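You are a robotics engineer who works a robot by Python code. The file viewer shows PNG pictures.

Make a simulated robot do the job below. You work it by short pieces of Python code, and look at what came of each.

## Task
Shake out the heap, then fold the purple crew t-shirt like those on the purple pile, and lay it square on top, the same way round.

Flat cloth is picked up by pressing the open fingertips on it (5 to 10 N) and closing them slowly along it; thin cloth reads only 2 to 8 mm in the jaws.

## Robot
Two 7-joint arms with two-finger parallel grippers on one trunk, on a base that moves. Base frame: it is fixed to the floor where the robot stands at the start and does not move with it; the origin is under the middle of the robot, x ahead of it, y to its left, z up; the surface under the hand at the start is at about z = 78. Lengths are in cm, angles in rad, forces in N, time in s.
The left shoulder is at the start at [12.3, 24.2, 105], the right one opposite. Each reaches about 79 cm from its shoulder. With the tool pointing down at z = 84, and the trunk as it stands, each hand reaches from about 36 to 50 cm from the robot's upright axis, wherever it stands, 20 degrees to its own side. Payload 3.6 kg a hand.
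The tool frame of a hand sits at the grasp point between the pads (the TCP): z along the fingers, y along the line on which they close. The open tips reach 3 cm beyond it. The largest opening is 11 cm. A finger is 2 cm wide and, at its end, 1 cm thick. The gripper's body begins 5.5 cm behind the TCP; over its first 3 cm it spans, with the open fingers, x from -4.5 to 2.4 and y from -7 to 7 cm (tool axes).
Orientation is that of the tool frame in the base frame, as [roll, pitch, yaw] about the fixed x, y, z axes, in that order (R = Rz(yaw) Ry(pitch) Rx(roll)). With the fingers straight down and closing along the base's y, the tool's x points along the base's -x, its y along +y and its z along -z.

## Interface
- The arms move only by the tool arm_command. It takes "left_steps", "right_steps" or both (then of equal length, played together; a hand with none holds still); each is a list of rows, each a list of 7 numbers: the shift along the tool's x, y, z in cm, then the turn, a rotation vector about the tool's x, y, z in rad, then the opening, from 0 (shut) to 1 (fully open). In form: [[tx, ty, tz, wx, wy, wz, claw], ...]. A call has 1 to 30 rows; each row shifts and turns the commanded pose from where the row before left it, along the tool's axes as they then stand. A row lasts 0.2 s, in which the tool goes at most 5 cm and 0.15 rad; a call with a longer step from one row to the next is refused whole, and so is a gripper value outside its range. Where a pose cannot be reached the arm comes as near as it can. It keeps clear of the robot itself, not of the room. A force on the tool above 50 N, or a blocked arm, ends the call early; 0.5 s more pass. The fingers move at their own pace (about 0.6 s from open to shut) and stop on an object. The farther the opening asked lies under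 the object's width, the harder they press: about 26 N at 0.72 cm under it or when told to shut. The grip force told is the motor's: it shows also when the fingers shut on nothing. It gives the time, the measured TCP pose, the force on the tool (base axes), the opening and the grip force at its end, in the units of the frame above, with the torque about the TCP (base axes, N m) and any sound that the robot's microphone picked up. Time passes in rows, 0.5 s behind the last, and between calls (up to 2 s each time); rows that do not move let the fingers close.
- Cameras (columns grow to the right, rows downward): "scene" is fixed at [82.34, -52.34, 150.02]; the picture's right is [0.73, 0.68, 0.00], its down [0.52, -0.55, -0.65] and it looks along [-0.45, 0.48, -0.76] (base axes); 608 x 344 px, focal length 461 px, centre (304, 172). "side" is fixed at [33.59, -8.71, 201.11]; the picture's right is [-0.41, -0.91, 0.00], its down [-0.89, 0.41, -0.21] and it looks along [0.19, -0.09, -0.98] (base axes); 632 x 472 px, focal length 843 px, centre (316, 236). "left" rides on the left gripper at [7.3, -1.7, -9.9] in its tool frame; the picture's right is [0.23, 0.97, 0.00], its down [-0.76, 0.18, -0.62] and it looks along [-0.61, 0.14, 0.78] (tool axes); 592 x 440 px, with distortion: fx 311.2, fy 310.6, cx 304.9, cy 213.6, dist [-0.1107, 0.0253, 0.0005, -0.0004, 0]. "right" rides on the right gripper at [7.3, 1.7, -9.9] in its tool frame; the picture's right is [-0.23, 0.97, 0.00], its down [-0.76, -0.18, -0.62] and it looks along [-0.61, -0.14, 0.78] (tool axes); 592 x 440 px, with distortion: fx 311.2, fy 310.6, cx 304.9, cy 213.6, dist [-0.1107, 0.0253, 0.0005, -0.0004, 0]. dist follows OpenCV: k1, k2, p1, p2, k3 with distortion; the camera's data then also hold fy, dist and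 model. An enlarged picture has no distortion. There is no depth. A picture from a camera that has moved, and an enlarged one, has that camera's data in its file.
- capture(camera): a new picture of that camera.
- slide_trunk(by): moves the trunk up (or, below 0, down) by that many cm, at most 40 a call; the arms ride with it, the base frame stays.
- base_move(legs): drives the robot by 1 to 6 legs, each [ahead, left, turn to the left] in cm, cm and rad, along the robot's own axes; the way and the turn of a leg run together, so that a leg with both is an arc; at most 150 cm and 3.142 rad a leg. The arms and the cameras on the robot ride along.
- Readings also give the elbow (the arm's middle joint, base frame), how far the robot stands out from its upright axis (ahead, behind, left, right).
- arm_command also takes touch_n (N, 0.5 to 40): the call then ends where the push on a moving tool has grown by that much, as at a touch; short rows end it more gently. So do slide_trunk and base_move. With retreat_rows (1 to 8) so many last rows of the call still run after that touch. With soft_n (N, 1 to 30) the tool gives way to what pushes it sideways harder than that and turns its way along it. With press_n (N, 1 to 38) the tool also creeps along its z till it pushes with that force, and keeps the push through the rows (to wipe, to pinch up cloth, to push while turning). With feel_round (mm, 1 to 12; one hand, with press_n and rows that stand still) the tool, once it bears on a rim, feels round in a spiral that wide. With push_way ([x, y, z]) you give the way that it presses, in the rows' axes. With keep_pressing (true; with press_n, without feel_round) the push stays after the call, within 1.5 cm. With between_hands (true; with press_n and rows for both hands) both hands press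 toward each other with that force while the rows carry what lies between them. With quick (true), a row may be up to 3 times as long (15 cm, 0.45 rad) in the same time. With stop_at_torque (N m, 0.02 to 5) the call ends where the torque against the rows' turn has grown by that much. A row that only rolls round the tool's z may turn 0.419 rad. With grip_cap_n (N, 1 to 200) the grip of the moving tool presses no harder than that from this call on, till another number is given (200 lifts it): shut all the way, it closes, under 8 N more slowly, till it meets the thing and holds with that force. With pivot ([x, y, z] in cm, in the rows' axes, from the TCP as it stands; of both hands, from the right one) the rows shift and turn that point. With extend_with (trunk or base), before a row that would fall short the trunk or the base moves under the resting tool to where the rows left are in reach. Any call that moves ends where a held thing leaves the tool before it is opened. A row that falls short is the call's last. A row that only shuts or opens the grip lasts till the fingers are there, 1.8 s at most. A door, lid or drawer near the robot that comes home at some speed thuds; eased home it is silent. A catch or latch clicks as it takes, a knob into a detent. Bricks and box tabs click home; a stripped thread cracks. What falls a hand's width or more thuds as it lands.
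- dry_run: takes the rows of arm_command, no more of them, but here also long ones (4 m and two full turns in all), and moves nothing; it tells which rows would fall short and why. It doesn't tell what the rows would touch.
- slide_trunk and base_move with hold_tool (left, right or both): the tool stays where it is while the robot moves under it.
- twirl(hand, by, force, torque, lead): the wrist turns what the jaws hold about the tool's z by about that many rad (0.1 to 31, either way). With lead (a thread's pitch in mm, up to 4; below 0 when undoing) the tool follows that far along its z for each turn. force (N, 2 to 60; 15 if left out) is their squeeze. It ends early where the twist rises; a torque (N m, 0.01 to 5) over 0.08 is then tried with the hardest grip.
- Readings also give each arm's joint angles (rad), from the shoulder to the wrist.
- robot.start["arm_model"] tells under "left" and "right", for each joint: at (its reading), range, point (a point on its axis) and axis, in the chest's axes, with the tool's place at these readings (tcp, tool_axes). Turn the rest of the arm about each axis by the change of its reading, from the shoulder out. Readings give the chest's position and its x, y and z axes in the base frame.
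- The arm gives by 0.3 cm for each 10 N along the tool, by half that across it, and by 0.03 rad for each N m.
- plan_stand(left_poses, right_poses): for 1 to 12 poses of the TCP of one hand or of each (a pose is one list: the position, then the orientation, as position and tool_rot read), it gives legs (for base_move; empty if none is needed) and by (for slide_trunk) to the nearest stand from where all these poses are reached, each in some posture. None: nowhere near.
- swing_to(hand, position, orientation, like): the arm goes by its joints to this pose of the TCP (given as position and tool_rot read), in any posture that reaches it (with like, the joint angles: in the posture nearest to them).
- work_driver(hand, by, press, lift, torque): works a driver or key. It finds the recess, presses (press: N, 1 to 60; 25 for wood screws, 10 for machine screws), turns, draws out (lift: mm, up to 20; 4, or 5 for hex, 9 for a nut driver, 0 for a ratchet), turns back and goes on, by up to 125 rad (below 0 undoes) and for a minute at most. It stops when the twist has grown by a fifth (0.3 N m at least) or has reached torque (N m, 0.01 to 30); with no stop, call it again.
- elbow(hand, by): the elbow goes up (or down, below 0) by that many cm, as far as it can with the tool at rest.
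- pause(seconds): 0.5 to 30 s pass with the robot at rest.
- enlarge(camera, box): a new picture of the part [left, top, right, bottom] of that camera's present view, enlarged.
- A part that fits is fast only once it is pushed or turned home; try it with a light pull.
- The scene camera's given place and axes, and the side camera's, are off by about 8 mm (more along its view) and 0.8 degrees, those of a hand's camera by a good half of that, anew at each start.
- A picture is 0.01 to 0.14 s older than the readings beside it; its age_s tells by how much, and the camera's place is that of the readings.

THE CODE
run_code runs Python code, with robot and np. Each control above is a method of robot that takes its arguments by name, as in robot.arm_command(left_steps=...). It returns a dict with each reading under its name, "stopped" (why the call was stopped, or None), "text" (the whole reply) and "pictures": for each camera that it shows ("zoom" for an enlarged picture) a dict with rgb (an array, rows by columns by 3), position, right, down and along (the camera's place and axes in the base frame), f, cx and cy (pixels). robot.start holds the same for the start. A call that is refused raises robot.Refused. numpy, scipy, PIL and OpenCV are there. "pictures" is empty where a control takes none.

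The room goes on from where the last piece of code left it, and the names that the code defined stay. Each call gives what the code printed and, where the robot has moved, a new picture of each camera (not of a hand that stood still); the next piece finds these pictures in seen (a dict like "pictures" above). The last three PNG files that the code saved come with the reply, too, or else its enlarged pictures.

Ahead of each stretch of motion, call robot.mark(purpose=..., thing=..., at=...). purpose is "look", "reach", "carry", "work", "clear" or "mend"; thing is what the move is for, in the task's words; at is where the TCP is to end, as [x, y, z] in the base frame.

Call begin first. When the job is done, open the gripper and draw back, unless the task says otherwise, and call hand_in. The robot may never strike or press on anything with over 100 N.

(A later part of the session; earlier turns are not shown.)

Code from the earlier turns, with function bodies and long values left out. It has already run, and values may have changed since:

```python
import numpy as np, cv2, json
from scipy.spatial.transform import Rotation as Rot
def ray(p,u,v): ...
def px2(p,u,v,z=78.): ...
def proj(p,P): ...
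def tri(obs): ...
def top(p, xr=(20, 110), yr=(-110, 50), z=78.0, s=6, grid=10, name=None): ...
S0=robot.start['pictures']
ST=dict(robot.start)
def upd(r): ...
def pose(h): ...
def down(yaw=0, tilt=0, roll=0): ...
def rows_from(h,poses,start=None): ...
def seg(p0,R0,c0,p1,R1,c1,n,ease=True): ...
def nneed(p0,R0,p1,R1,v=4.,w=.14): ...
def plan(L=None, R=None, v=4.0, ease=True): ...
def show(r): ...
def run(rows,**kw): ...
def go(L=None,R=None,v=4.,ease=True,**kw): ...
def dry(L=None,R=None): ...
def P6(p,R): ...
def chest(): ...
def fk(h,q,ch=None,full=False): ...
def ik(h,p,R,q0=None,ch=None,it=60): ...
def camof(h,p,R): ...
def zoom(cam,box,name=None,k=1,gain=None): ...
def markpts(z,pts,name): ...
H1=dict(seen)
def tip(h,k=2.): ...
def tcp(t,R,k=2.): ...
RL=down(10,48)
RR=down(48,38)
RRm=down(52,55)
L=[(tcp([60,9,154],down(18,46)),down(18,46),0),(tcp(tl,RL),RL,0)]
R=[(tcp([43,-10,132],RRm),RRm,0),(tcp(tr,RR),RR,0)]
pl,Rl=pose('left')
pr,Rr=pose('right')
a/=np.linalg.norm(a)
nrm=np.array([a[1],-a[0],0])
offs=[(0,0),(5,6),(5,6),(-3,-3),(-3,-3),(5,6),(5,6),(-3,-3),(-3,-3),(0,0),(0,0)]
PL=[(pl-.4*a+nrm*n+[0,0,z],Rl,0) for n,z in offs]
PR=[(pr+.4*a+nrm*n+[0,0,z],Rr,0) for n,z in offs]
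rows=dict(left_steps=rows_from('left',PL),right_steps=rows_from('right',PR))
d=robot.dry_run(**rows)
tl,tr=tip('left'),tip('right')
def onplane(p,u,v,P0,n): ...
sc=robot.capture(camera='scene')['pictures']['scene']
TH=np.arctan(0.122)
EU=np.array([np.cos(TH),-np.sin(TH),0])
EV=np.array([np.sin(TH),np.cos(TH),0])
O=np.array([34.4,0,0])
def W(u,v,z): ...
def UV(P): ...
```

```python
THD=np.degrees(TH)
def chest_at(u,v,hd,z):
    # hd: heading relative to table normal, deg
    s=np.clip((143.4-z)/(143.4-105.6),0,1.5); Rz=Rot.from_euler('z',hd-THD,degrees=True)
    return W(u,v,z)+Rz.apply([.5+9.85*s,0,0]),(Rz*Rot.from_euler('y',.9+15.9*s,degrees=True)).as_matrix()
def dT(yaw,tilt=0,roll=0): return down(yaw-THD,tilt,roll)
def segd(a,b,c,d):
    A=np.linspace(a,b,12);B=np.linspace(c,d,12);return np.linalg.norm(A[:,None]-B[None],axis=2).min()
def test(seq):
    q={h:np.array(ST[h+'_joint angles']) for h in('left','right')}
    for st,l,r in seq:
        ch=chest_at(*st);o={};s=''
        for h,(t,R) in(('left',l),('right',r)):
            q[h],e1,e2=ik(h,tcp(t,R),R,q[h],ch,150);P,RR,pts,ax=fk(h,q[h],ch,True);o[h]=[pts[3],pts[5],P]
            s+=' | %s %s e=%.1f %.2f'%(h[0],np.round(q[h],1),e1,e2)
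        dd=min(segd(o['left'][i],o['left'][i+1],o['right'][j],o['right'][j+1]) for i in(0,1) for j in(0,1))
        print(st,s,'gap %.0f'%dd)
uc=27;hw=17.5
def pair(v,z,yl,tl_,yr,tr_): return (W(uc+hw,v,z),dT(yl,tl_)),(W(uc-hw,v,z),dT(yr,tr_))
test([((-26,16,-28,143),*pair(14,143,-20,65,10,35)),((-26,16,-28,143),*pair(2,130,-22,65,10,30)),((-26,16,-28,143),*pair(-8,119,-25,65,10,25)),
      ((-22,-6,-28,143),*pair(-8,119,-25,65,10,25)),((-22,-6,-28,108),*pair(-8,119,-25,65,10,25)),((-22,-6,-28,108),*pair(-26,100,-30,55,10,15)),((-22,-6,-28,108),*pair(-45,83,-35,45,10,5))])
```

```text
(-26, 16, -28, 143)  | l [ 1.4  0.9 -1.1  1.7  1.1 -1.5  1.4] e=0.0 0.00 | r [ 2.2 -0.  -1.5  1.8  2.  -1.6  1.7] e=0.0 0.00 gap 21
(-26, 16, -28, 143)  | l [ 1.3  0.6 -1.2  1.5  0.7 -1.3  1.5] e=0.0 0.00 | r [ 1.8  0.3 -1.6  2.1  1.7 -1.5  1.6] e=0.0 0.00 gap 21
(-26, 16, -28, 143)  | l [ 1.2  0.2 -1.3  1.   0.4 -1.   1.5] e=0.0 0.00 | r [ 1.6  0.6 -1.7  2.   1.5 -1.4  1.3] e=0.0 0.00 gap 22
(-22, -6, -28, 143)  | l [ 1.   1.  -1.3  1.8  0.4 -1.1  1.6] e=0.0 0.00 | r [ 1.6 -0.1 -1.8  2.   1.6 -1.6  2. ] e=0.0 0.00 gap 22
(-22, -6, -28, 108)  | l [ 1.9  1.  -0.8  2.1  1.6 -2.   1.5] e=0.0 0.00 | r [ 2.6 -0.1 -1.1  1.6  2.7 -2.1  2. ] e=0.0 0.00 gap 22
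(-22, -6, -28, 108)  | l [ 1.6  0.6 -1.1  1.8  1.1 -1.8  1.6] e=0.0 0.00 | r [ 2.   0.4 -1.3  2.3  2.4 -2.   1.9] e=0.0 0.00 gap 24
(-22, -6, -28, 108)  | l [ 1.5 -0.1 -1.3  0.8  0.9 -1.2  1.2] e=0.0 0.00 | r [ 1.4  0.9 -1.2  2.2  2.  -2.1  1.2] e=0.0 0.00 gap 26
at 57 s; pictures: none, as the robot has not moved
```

```python
def leg_to(u,v,hd):
    x,y,h=ST['robot x, y, heading'];T=W(u,v,0)[:2]-[x,y];th=np.radians(hd)-TH-h
    b=np.array([[np.cos(h),np.sin(h)],[-np.sin(h),np.cos(h)]])@T
    if abs(th)>1e-4:
        V=np.array([[np.sin(th),-(1-np.cos(th))],[1-np.cos(th),np.sin(th)]])/th;b=np.linalg.solve(V,b)
    return [float(b[0]),float(b[1]),float(th)]
def where():
    x,y,h=ST['robot x, y, heading'];print('stand u,v,hd',np.round(UV([x,y,0])[:2],1),round(np.degrees(h+TH),1),'tips',np.round(UV(tip('left')),1),np.round(UV(tip('right')),1))
lg=leg_to(-26,16,-28);print(lg)
robot.mark(purpose='carry',thing='t-shirt, to lay it flat',at=[38.4,-8.7,153.5])
r=upd(robot.base_move(legs=[lg]));show(r);where()
```

```text
[4.326350532772085, 21.461241602365654, -0.6090922564980407]
t=58.7 stop=None
 left p=[71.21, 0.04, 153.38] rot=[-3.137, 0.836, 2.726] F=[-1.0, 0.0, -1.4] w=0.68 g=16.8 q=[1.789, 0.421, -1.121, 1.333, 1.585, -2.051, 1.587]
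 right p=[37.21, -8.5, 153.57] rot=[3.14, 0.663, -2.895] F=[1.0, -0.3, -0.5] w=0.24 g=26.4 q=[2.03, 0.688, -1.208, 1.976, 2.334, -1.721, 1.115]
 base [10.5, 19.1, -0.595] chest [10.67, 18.74, 143.53] trunk [-54.9, 21.4]
stand u,v,hd [-26.   16.1] -27.1 tips [ 38.    4.1 152. ] [  5.   -7.7 152. ]
at 59 s; pictures: scene, right, left, side
```

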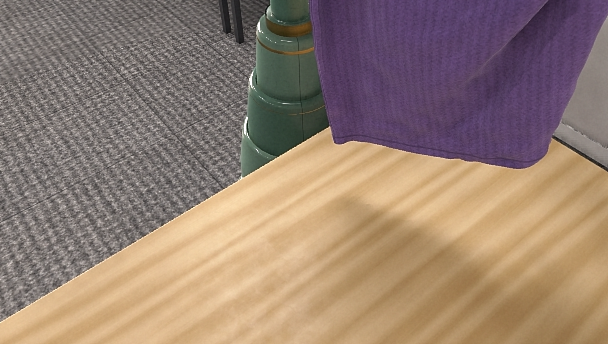

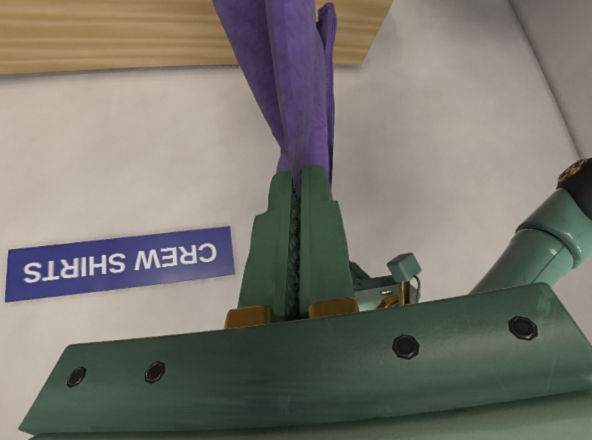

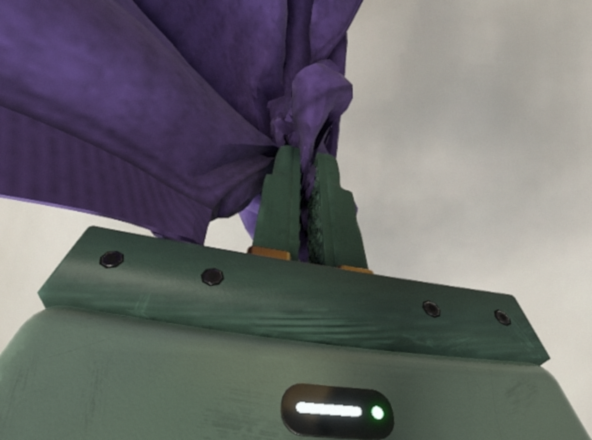

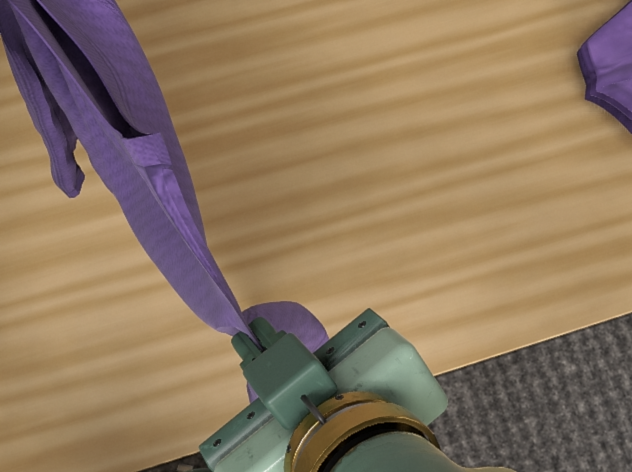

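```python
tl,tr=tip('left'),tip('right');a=(tl-tr);a[2]=0;a/=np.linalg.norm(a);nrm=np.array([a[1],-a[0],0])
sc=robot.capture(camera='scene')['pictures']['scene']
for uv in[(335,143),(440,156),(535,166)]:
    X=onplane(sc,*uv,tr,nrm);print(uv,np.round(X,1),round((X-tr)@a,1))
C=zoom('scene',[290,0,608,190],'c.png',2,2)
uc=27.5
def wp(v,z,yl,tl_,yr,tr_,n=None):
    l,r=pair(v,z,yl,tl_,yr,tr_);e=(n,) if n else ()
    return (tcp(*l),l[1],0)+e,(tcp(*r),r[1],0)+e
ws=[wp(15,147,-20,62,12,35),wp(-8,121,-25,65,10,25)]
d=dry([w[0] for w in ws],[w[1] for w in ws])
```

```text
(335, 143) [46.9 -6.3 90.7] 8.7
(440, 156) [64.5 -2.4 97.3] 26.8
(535, 166) [ 76.8   0.4 102.2] 39.4
every row is in reach
at 62 s; pictures: scene, side, c.png
```

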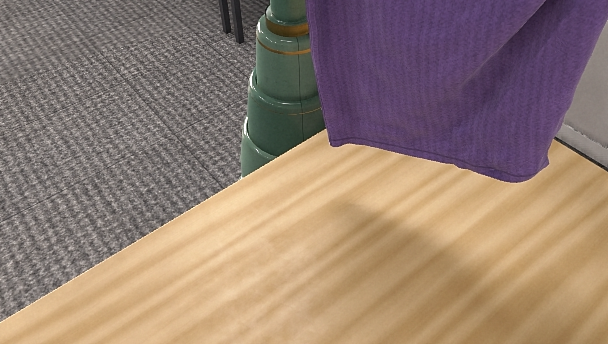

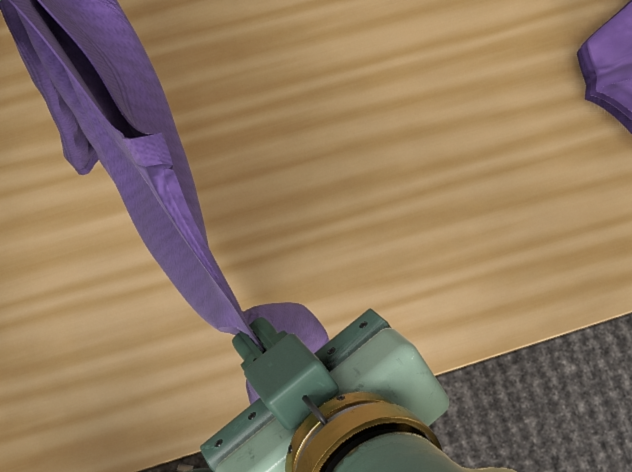

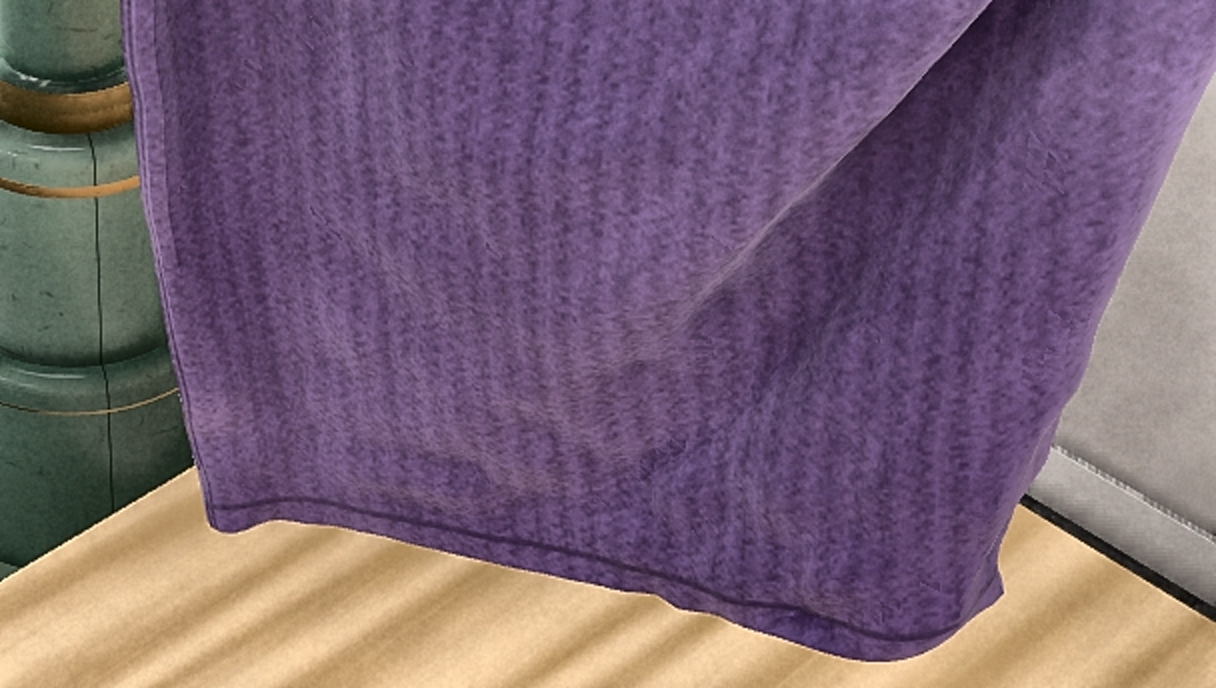

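```python
A=zoom('left',[60,0,420,270],'a.png',2,3)
B=zoom('side',[0,0,270,350],'b.png',2,3)
C=zoom('right',[190,0,400,200],'c.png',1.6,3)
```

```text
at 62 s; pictures: a.png, b.png, c.png
```

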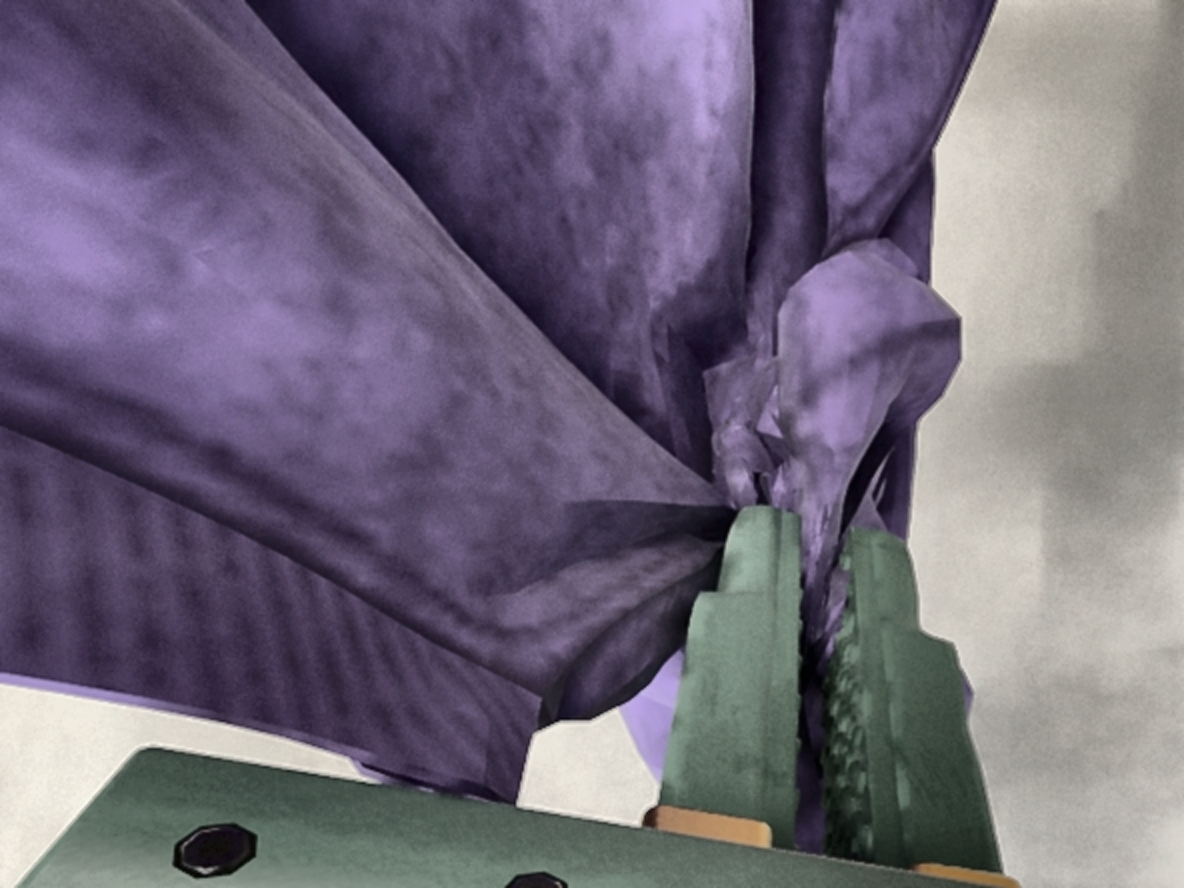

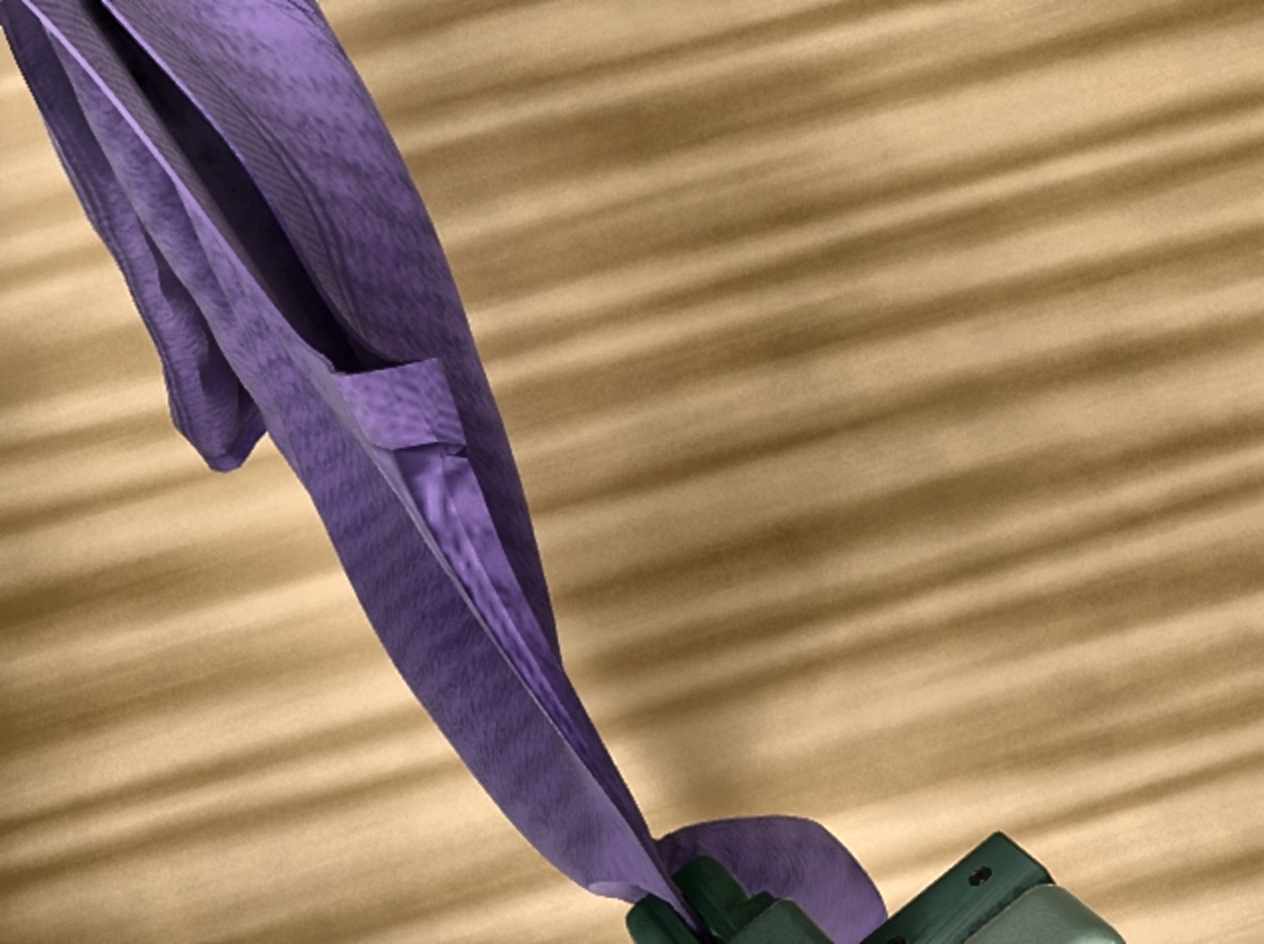

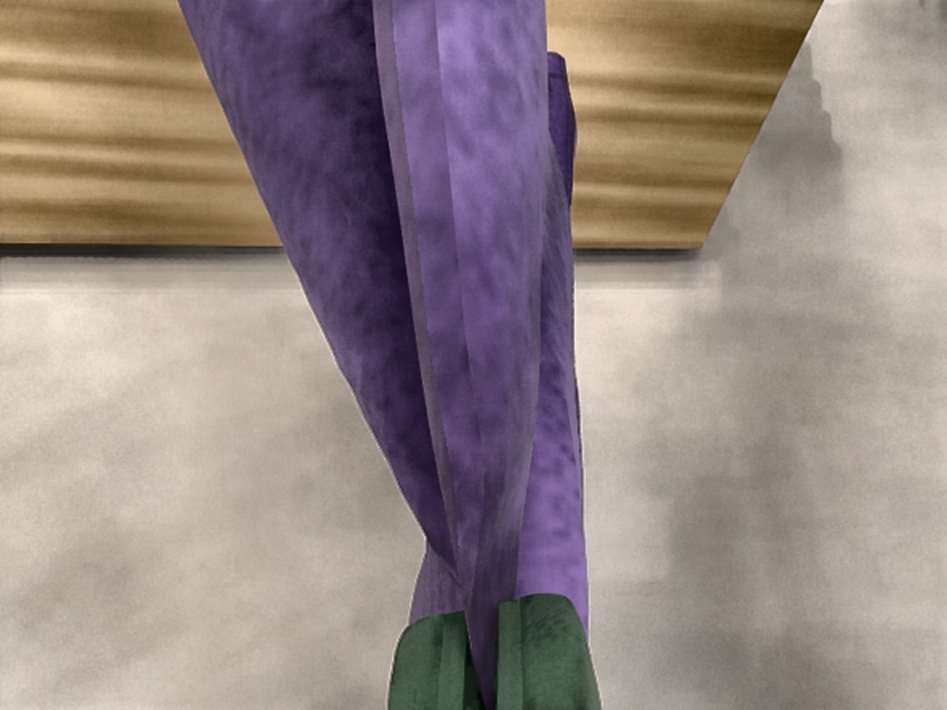

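```python
def RF(x,y,z):
    X,Y,h=ST['robot x, y, heading'];return np.array([X+x*np.cos(h)-y*np.sin(h),Y+x*np.sin(h)+y*np.cos(h),z])
def dR(yaw,tilt=0,roll=0): return down(yaw+np.degrees(ST['robot x, y, heading'][2]),tilt,roll)
def toRF(P):
    X,Y,h=ST['robot x, y, heading'];d=np.array(P,float)-[X,Y,0];return np.array([d[0]*np.cos(h)+d[1]*np.sin(h),-d[0]*np.sin(h)+d[1]*np.cos(h),d[2]])
L=[(RF(57,20,143),dR(-25,48),0),(RF(53,17,132),dR(-55,50),0),(None,None,.6,2),(RF(47,30,124),dR(-72,55),.7)]
R=[(RF(45,-7,157),dR(68,42),0),(RF(51,-6,159),dR(88,45),0),(None,None,0,2),(None,None,0)]
print([np.linalg.norm(L[i][0]-R[i][0]) for i in(0,1)])
d=dry([L[0],L[1],L[3]],[R[0],R[1],R[1]])
if 'every row' in d['text']:
    robot.mark(purpose='reach',thing='left shoulder of the t-shirt',at=list(map(float,L[3][0])))
    r=go(L,R,ease=False)
```

```text
[np.float64(32.695565448543626), np.float64(35.52463933666322)]
every row is in reach
t=67.4 stop=None
 left p=[66.3, 17.69, 123.94] rot=[-3.14, 0.964, 1.291] F=[0.0, 0.0, -0.2] w=7.67 g=0.1 q=[0.654, 1.073, -0.569, 1.613, 2.389, -1.384, -0.679]
 right p=[49.54, -14.25, 159.0] rot=[-3.14, 0.787, -2.198] F=[-0.2, -0.2, -1.1] w=0.24 g=25.9 q=[1.89, 0.283, -0.988, 0.915, 2.677, -2.077, 0.07]
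 base [10.51, 19.12, -0.594] chest [10.8, 18.92, 143.52] trunk [-54.9, 21.4]
 left joints allow a turn about the tool's z of: [3.142, -4.014]
 right joints allow a turn about the tool's z of: [2.967, -3.665]
at 68 s; pictures: scene, right, left, side
```

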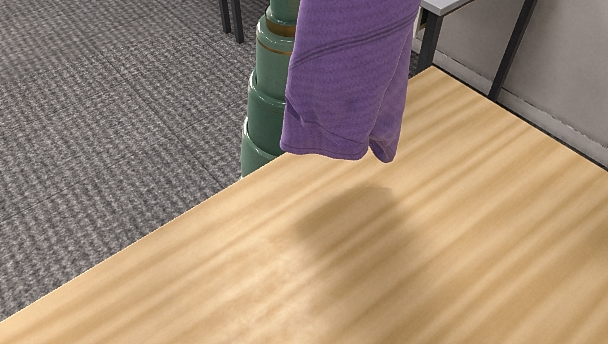

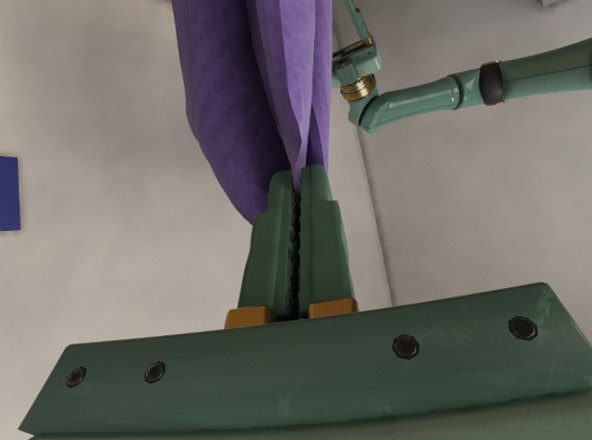

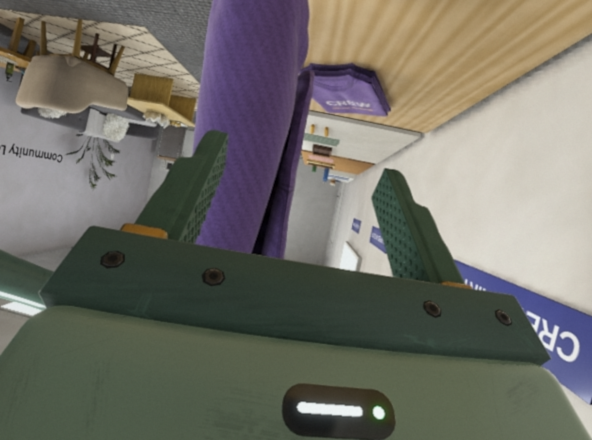

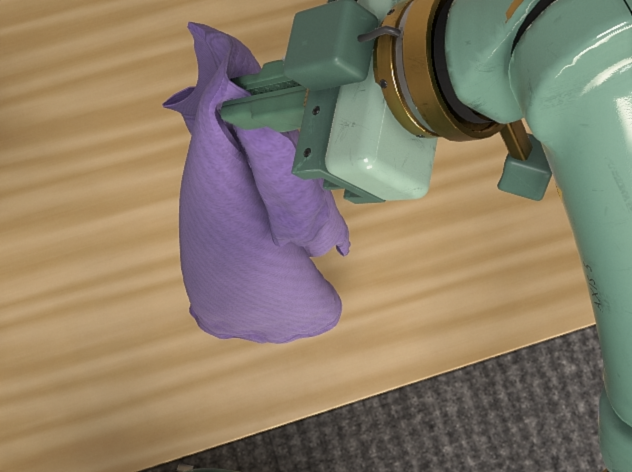

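```python
r=upd(robot.pause(seconds=1.5))
A=zoom('side',[140,0,380,360],'a.png',2,2.5)
B=zoom('left',[150,0,380,270],'b.png',2,2.5)
C=zoom('scene',[260,0,440,180],'c.png',2.2,2.5)
```

```text
at 73 s; pictures: scene, side, a.png, b.png, c.png
```

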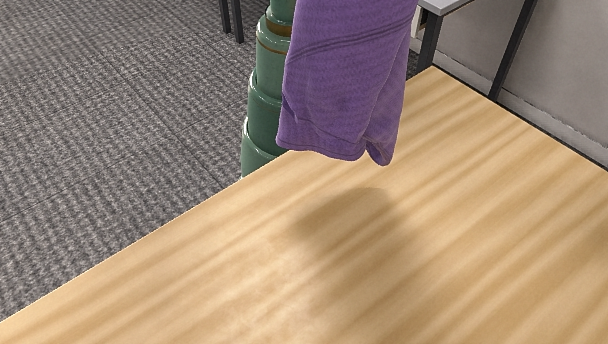

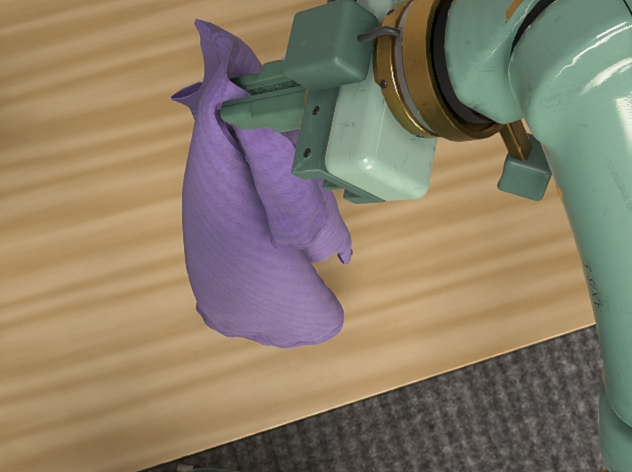

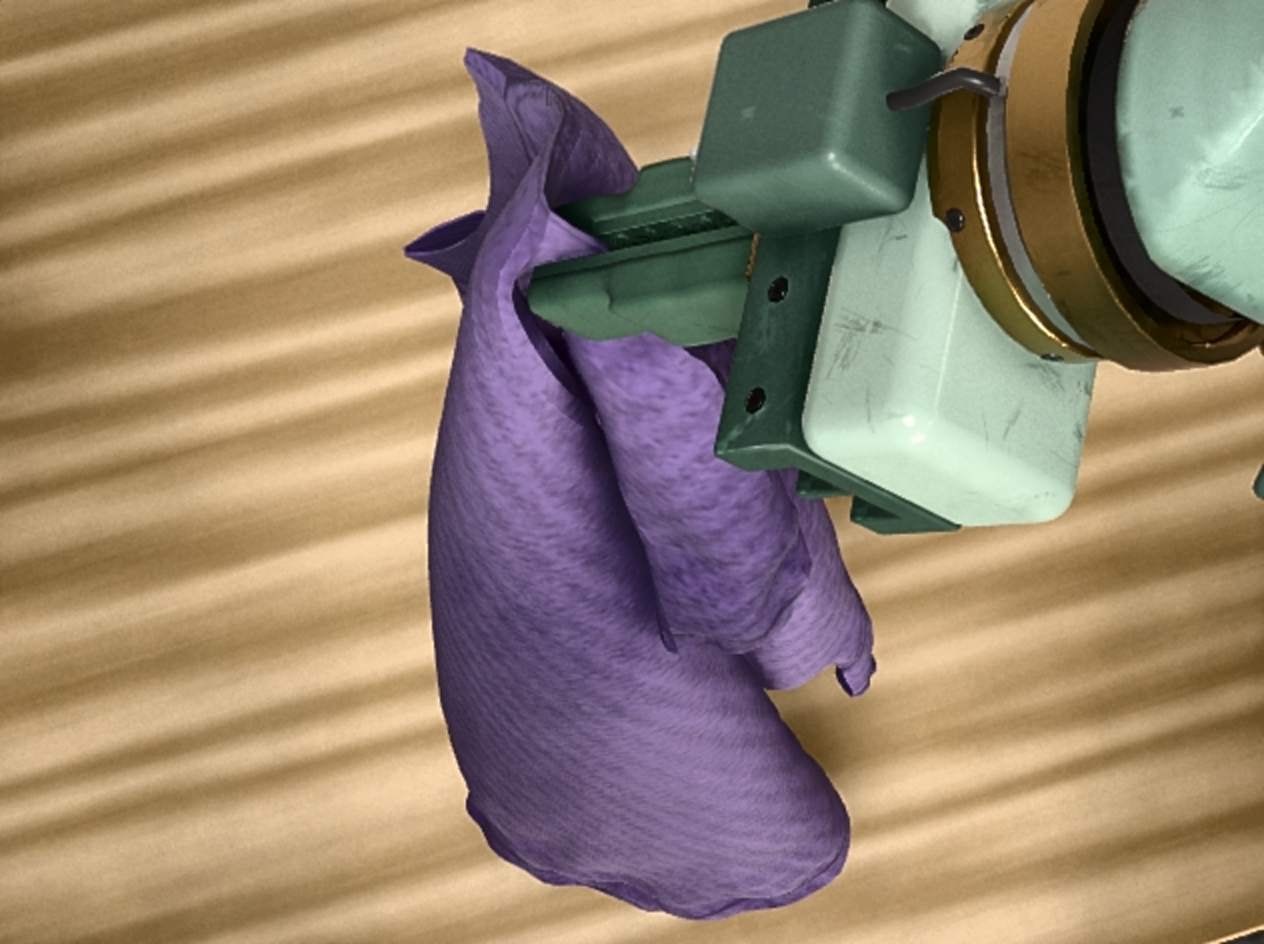

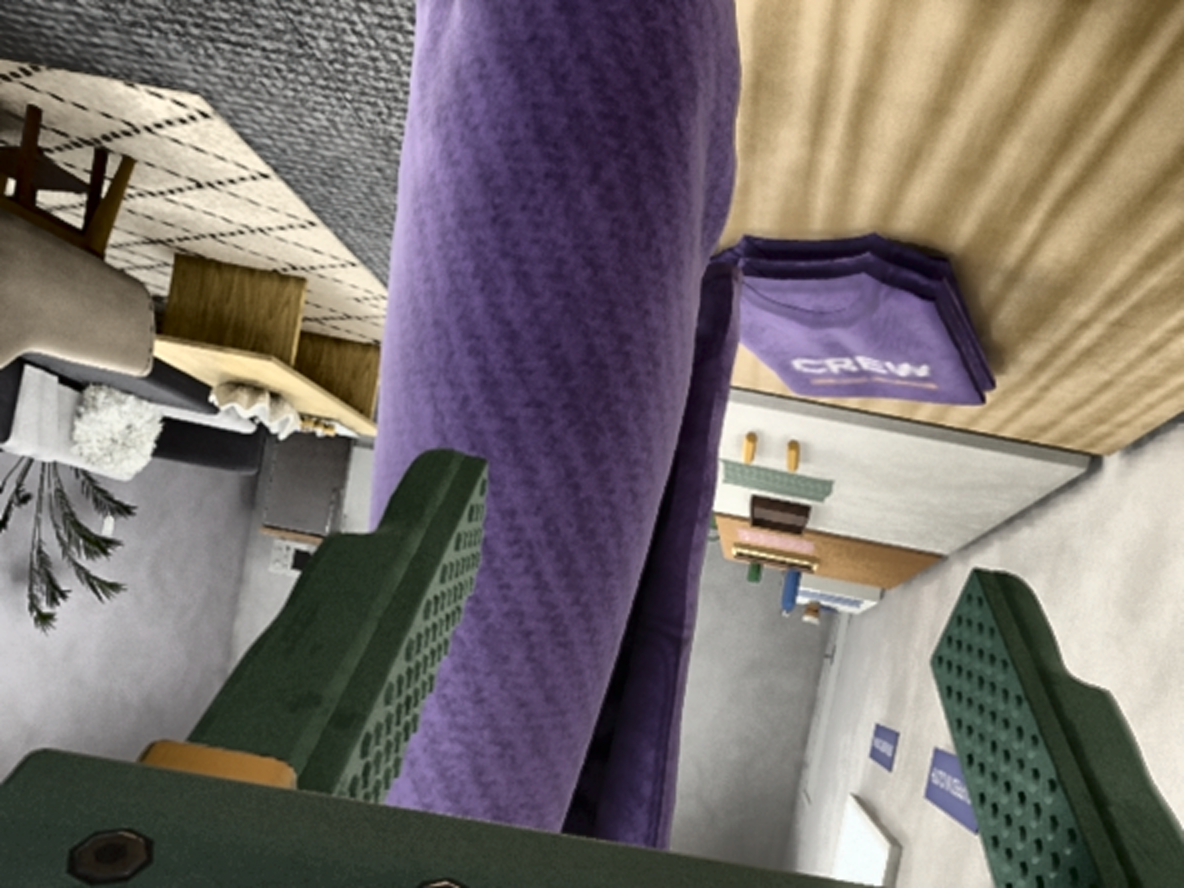

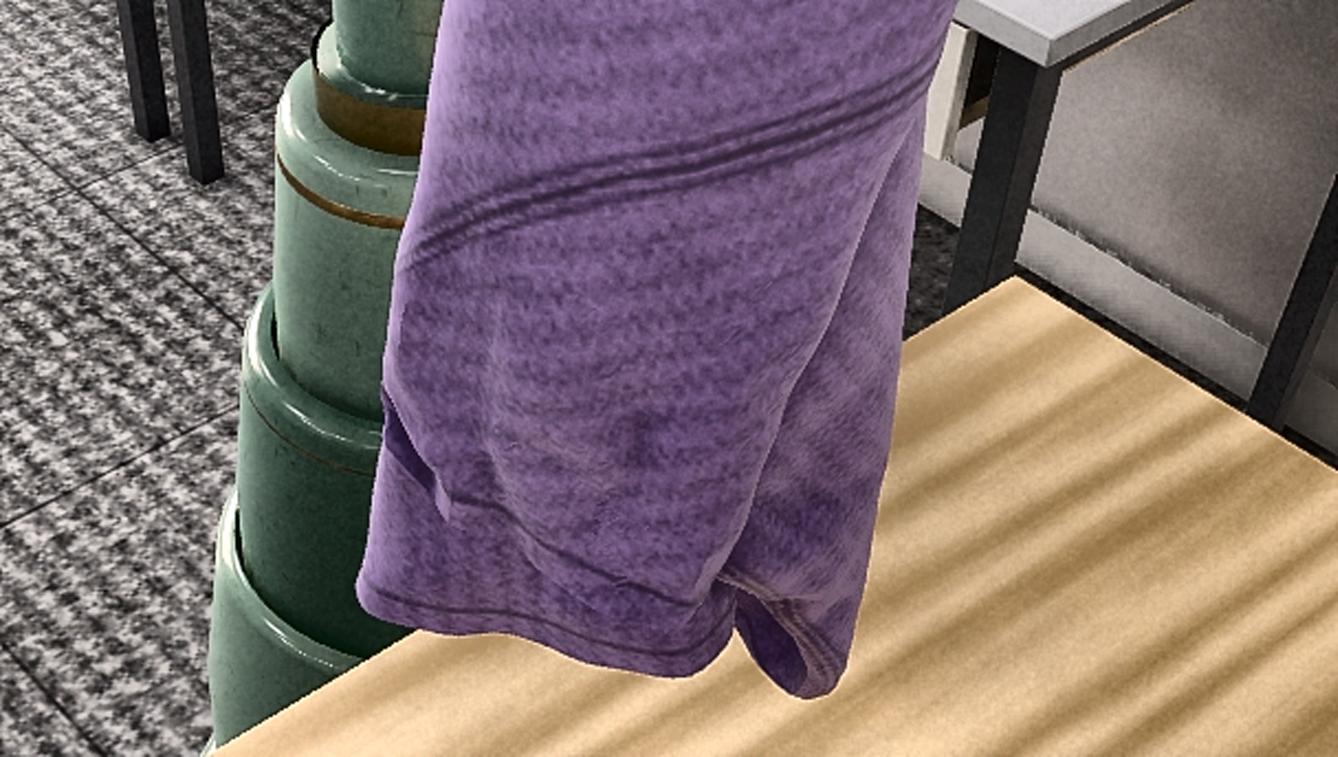

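```python
sc=robot.capture(camera='scene')['pictures']['scene']
B=zoom('left',[240,50,340,260],'b.png',2.4,4)
C=zoom('scene',[340,0,440,90],'c.png',1.8,3)
A=zoom('side',[150,0,290,130],'a.png',1.6,3)
for nm,P in[('B',B),('C',C)]:print(nm,P['rgb'].shape)
```

```text
B (1066, 1421, 3)
C (619, 1094, 3)
at 73 s; pictures: b.png, c.png, a.png
```

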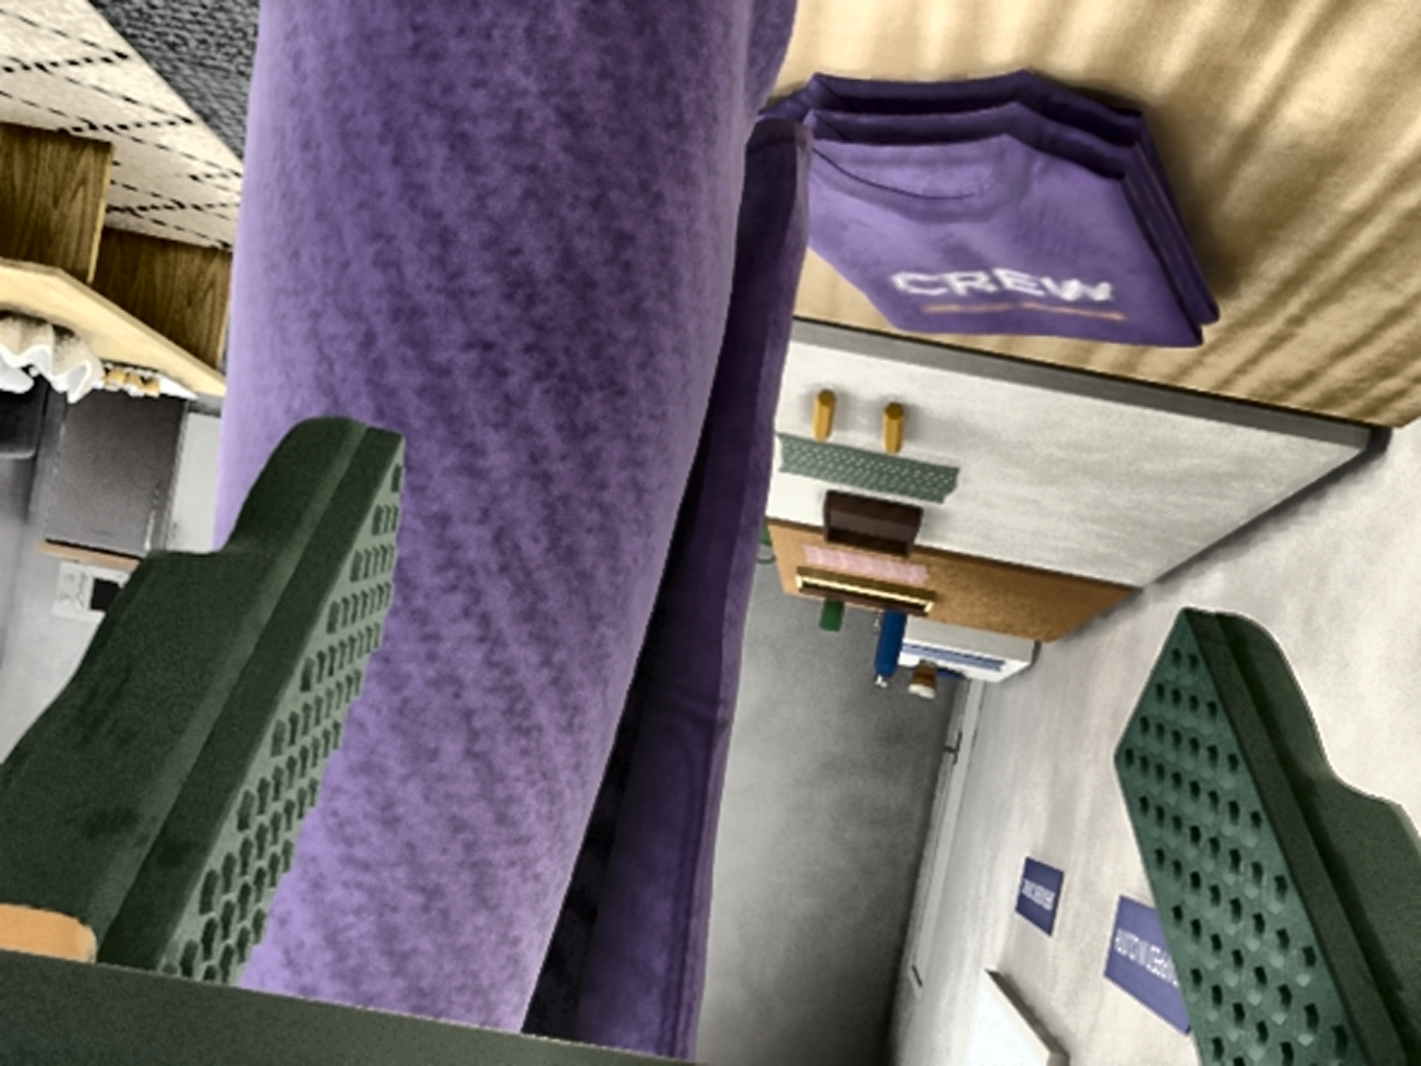

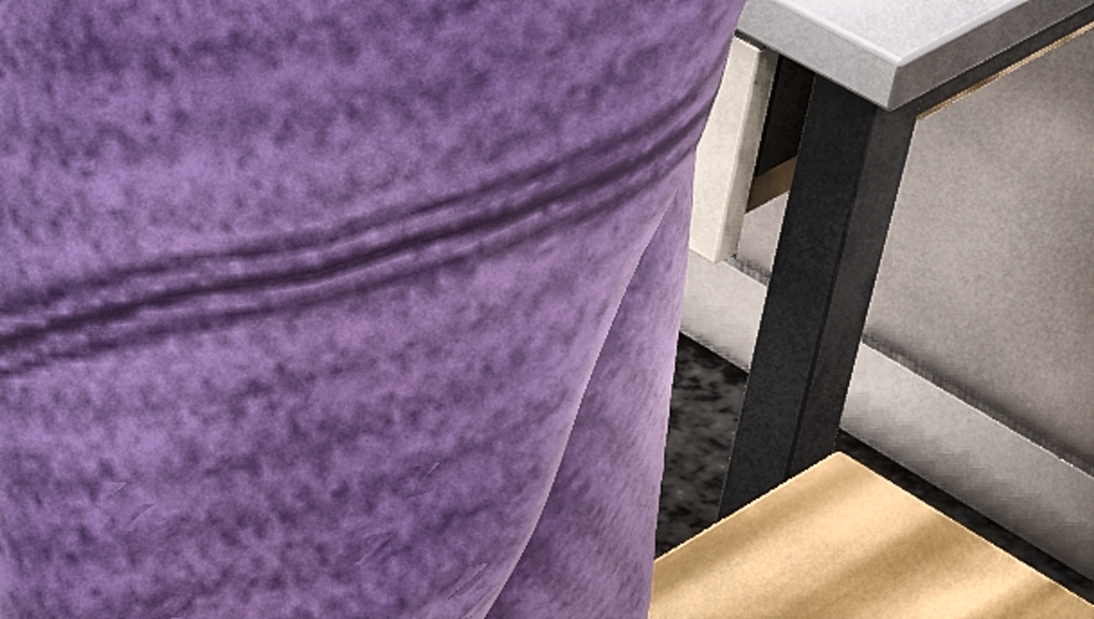

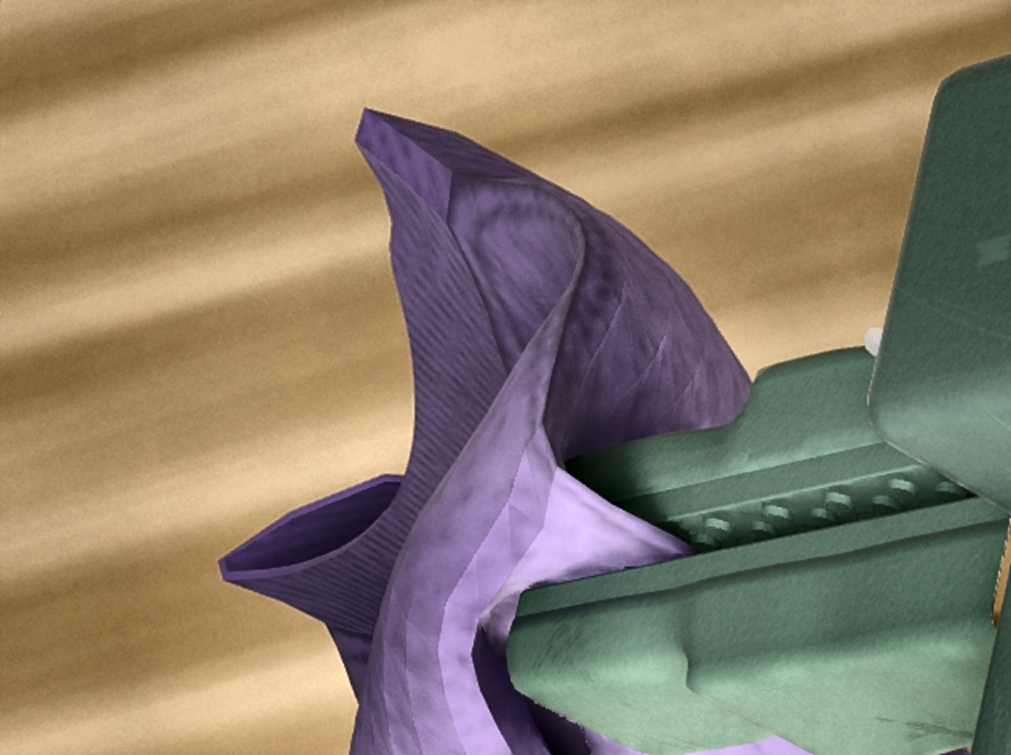

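```python
X,e=tri([(B,720,722),(C,708,115)]);print(X,e,toRF(X))
o,d=ray(B,720,722);print(o,d,toRF(o))
for s in(35,40,45,50):print(s,np.round(o+s*d,1),np.round(proj(C,o+s*d)),np.round(proj(A,o+s*d)))
print('seam inner',ray(B,660,700)[1],'body edge',ray(B,630,700)[1])
for z in(136,132,128):print('neck2',px2(A,222,570,z))
sd=robot.capture(camera='side')['pictures']['side']
for uv in[(183,230),(200,310),(270,345),(342,320)]:print([np.round(px2(sd,*uv,z),1).tolist() for z in(125,110,95)])
print(tip('right'))
```

```text
[ 59.93740929 -11.00518034 123.03477846] [np.float64(0.015065300063525593), np.float64(0.015065300063508464)] [ 57.81579277   2.7068398  123.03477846]
[ 68.04  30.   123.62] [-0.19359232 -0.98097834 -0.01426546] [ 41.58068663  41.22304573 123.62      ]
35 [ 61.3  -4.3 123.1] [1005.  -17.] [130. 967.]
40 [ 60.3  -9.2 123. ] [790.  80.] [426. 902.]
45 [ 59.3 -14.1 123. ] [559. 185.] [720. 837.]
50 [ 58.4 -19.  122.9] [309. 298.] [1012.  772.]
seam inner [-0.23349206 -0.97213318 -0.02094133] body edge [-0.25196699 -0.96758175 -0.01726825]
neck2 [ 61.54162914  -8.43601313 136.        ]
neck2 [ 63.25882338  -8.41918088 132.        ]
neck2 [ 64.97601761  -8.40234863 128.        ]
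[[53.9, -4.5, 125.0], [57.9, -3.6, 110.0], [61.9, -2.8, 95.0]]
[[46.4, -3.0, 125.0], [48.9, -1.9, 110.0], [51.4, -0.7, 95.0]]
[[40.9, -7.5, 125.0], [42.3, -7.2, 110.0], [43.7, -7.0, 95.0]]
[[40.2, -14.3, 125.0], [41.5, -15.4, 110.0], [42.8, -16.5, 95.0]]
[ 50.3631118  -13.13442923 157.57805371]
at 73 s; pictures: none, as the robot has not moved
```

```python
J=np.array([60.0,-10.4,123.2]);LG=down(-128,68);zt=LG.apply([0,0,1]);pre=J-10*zt
d=dry(L=[(pre,LG),(J,LG)])
if 'every row' in d['text']:
    robot.mark(purpose='reach',thing='left shoulder of the t-shirt',at=list(map(float,J)))
    r=go(L=[(pre,LG,.42)])
    B3=zoom('left',[150,0,450,260],'a.png',2,3)
    C3=zoom('scene',[340,0,440,90],'c.png',1.8,3)
```

```text
every row is in reach
t=74.9 stop=None
 left p=[65.66, -3.02, 126.84] rot=[3.133, 1.182, 0.902] F=[-0.1, 0.1, 0.1] w=4.67 g=0.1 q=[1.152, 0.347, -0.716, 0.749, 2.536, -1.834, -0.852]
 right p=[49.54, -14.21, 159.01] rot=[-3.14, 0.787, -2.197] F=[-0.2, -0.4, -1.1] w=0.24 g=25.9 q=[1.89, 0.283, -0.988, 0.915, 2.677, -2.077, 0.07]
 base [10.51, 19.12, -0.594] chest [10.8, 18.96, 143.52] trunk [-54.9, 21.4]
 left joints allow a turn about the tool's z of: [2.269, -4.014]
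at 77 s; pictures: scene, left, side, a.png, c.png
```

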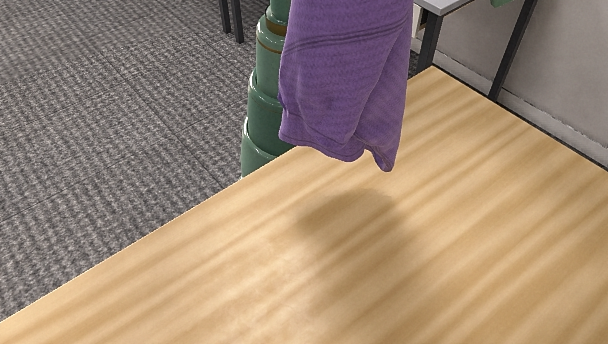

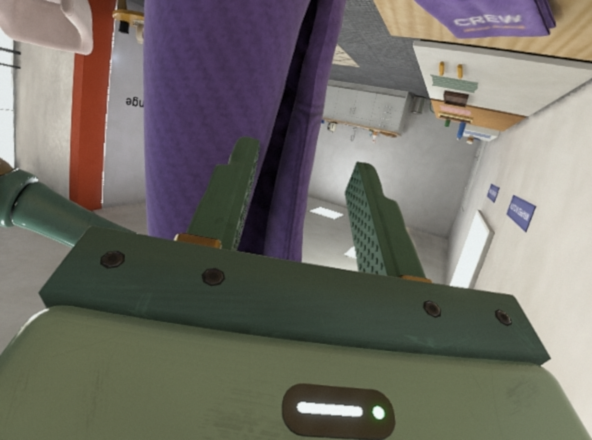

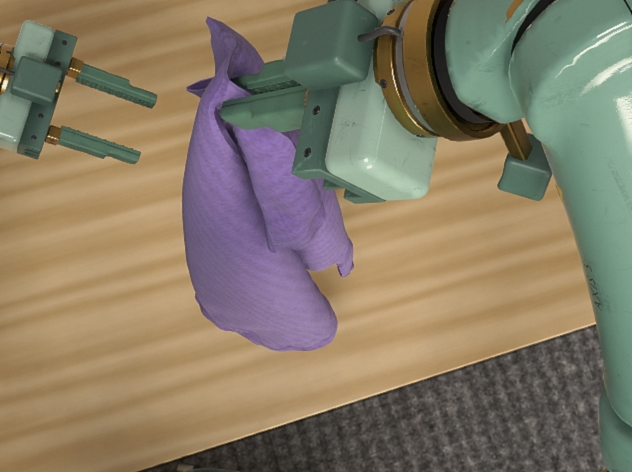

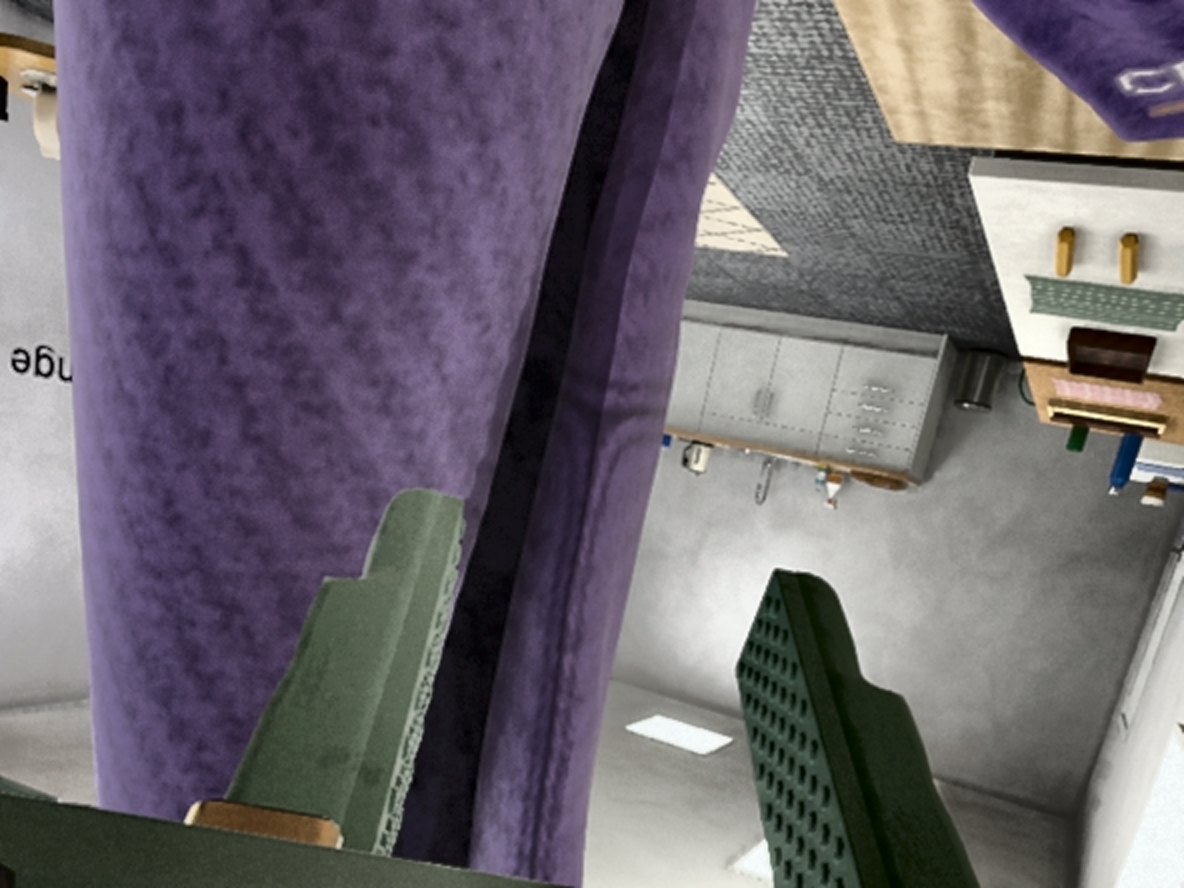

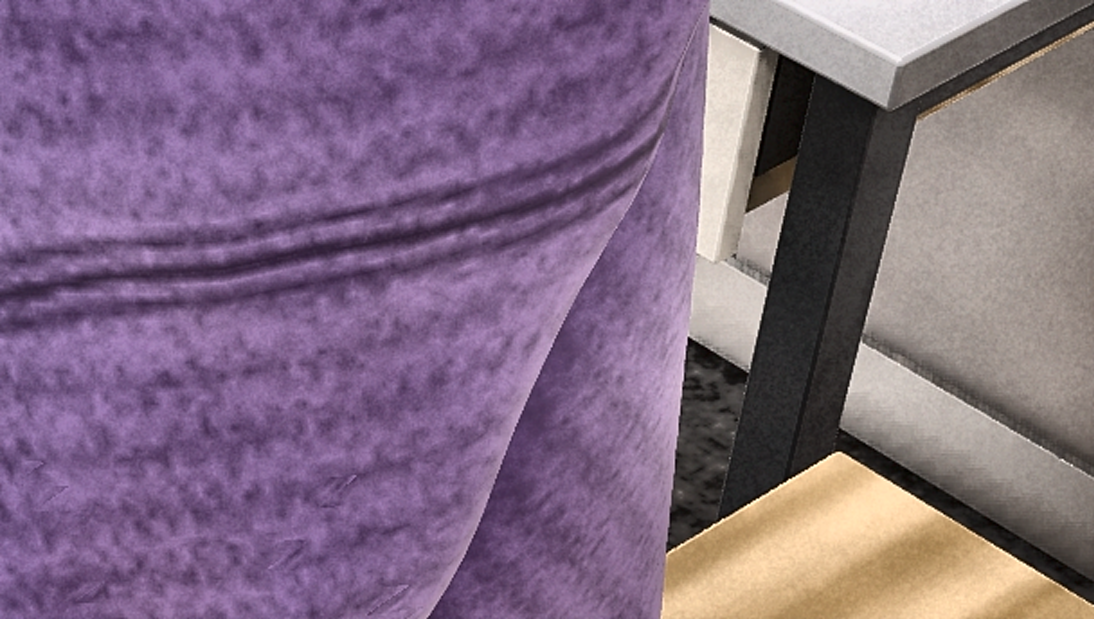

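```python
print(tri([(B3,595,420),(C3,655,145)]))
r=upd(robot.pause(seconds=4))
B3=zoom('left',[150,0,450,260],'a.png',2,3)
C3=zoom('scene',[340,0,440,90],'c.png',1.8,3)
```

```text
(array([ 59.19845213, -11.39104398, 122.79502456]), [np.float64(0.3517917774926241), np.float64(0.3517917774926314)])
at 81 s; pictures: scene, side, a.png, c.png
```

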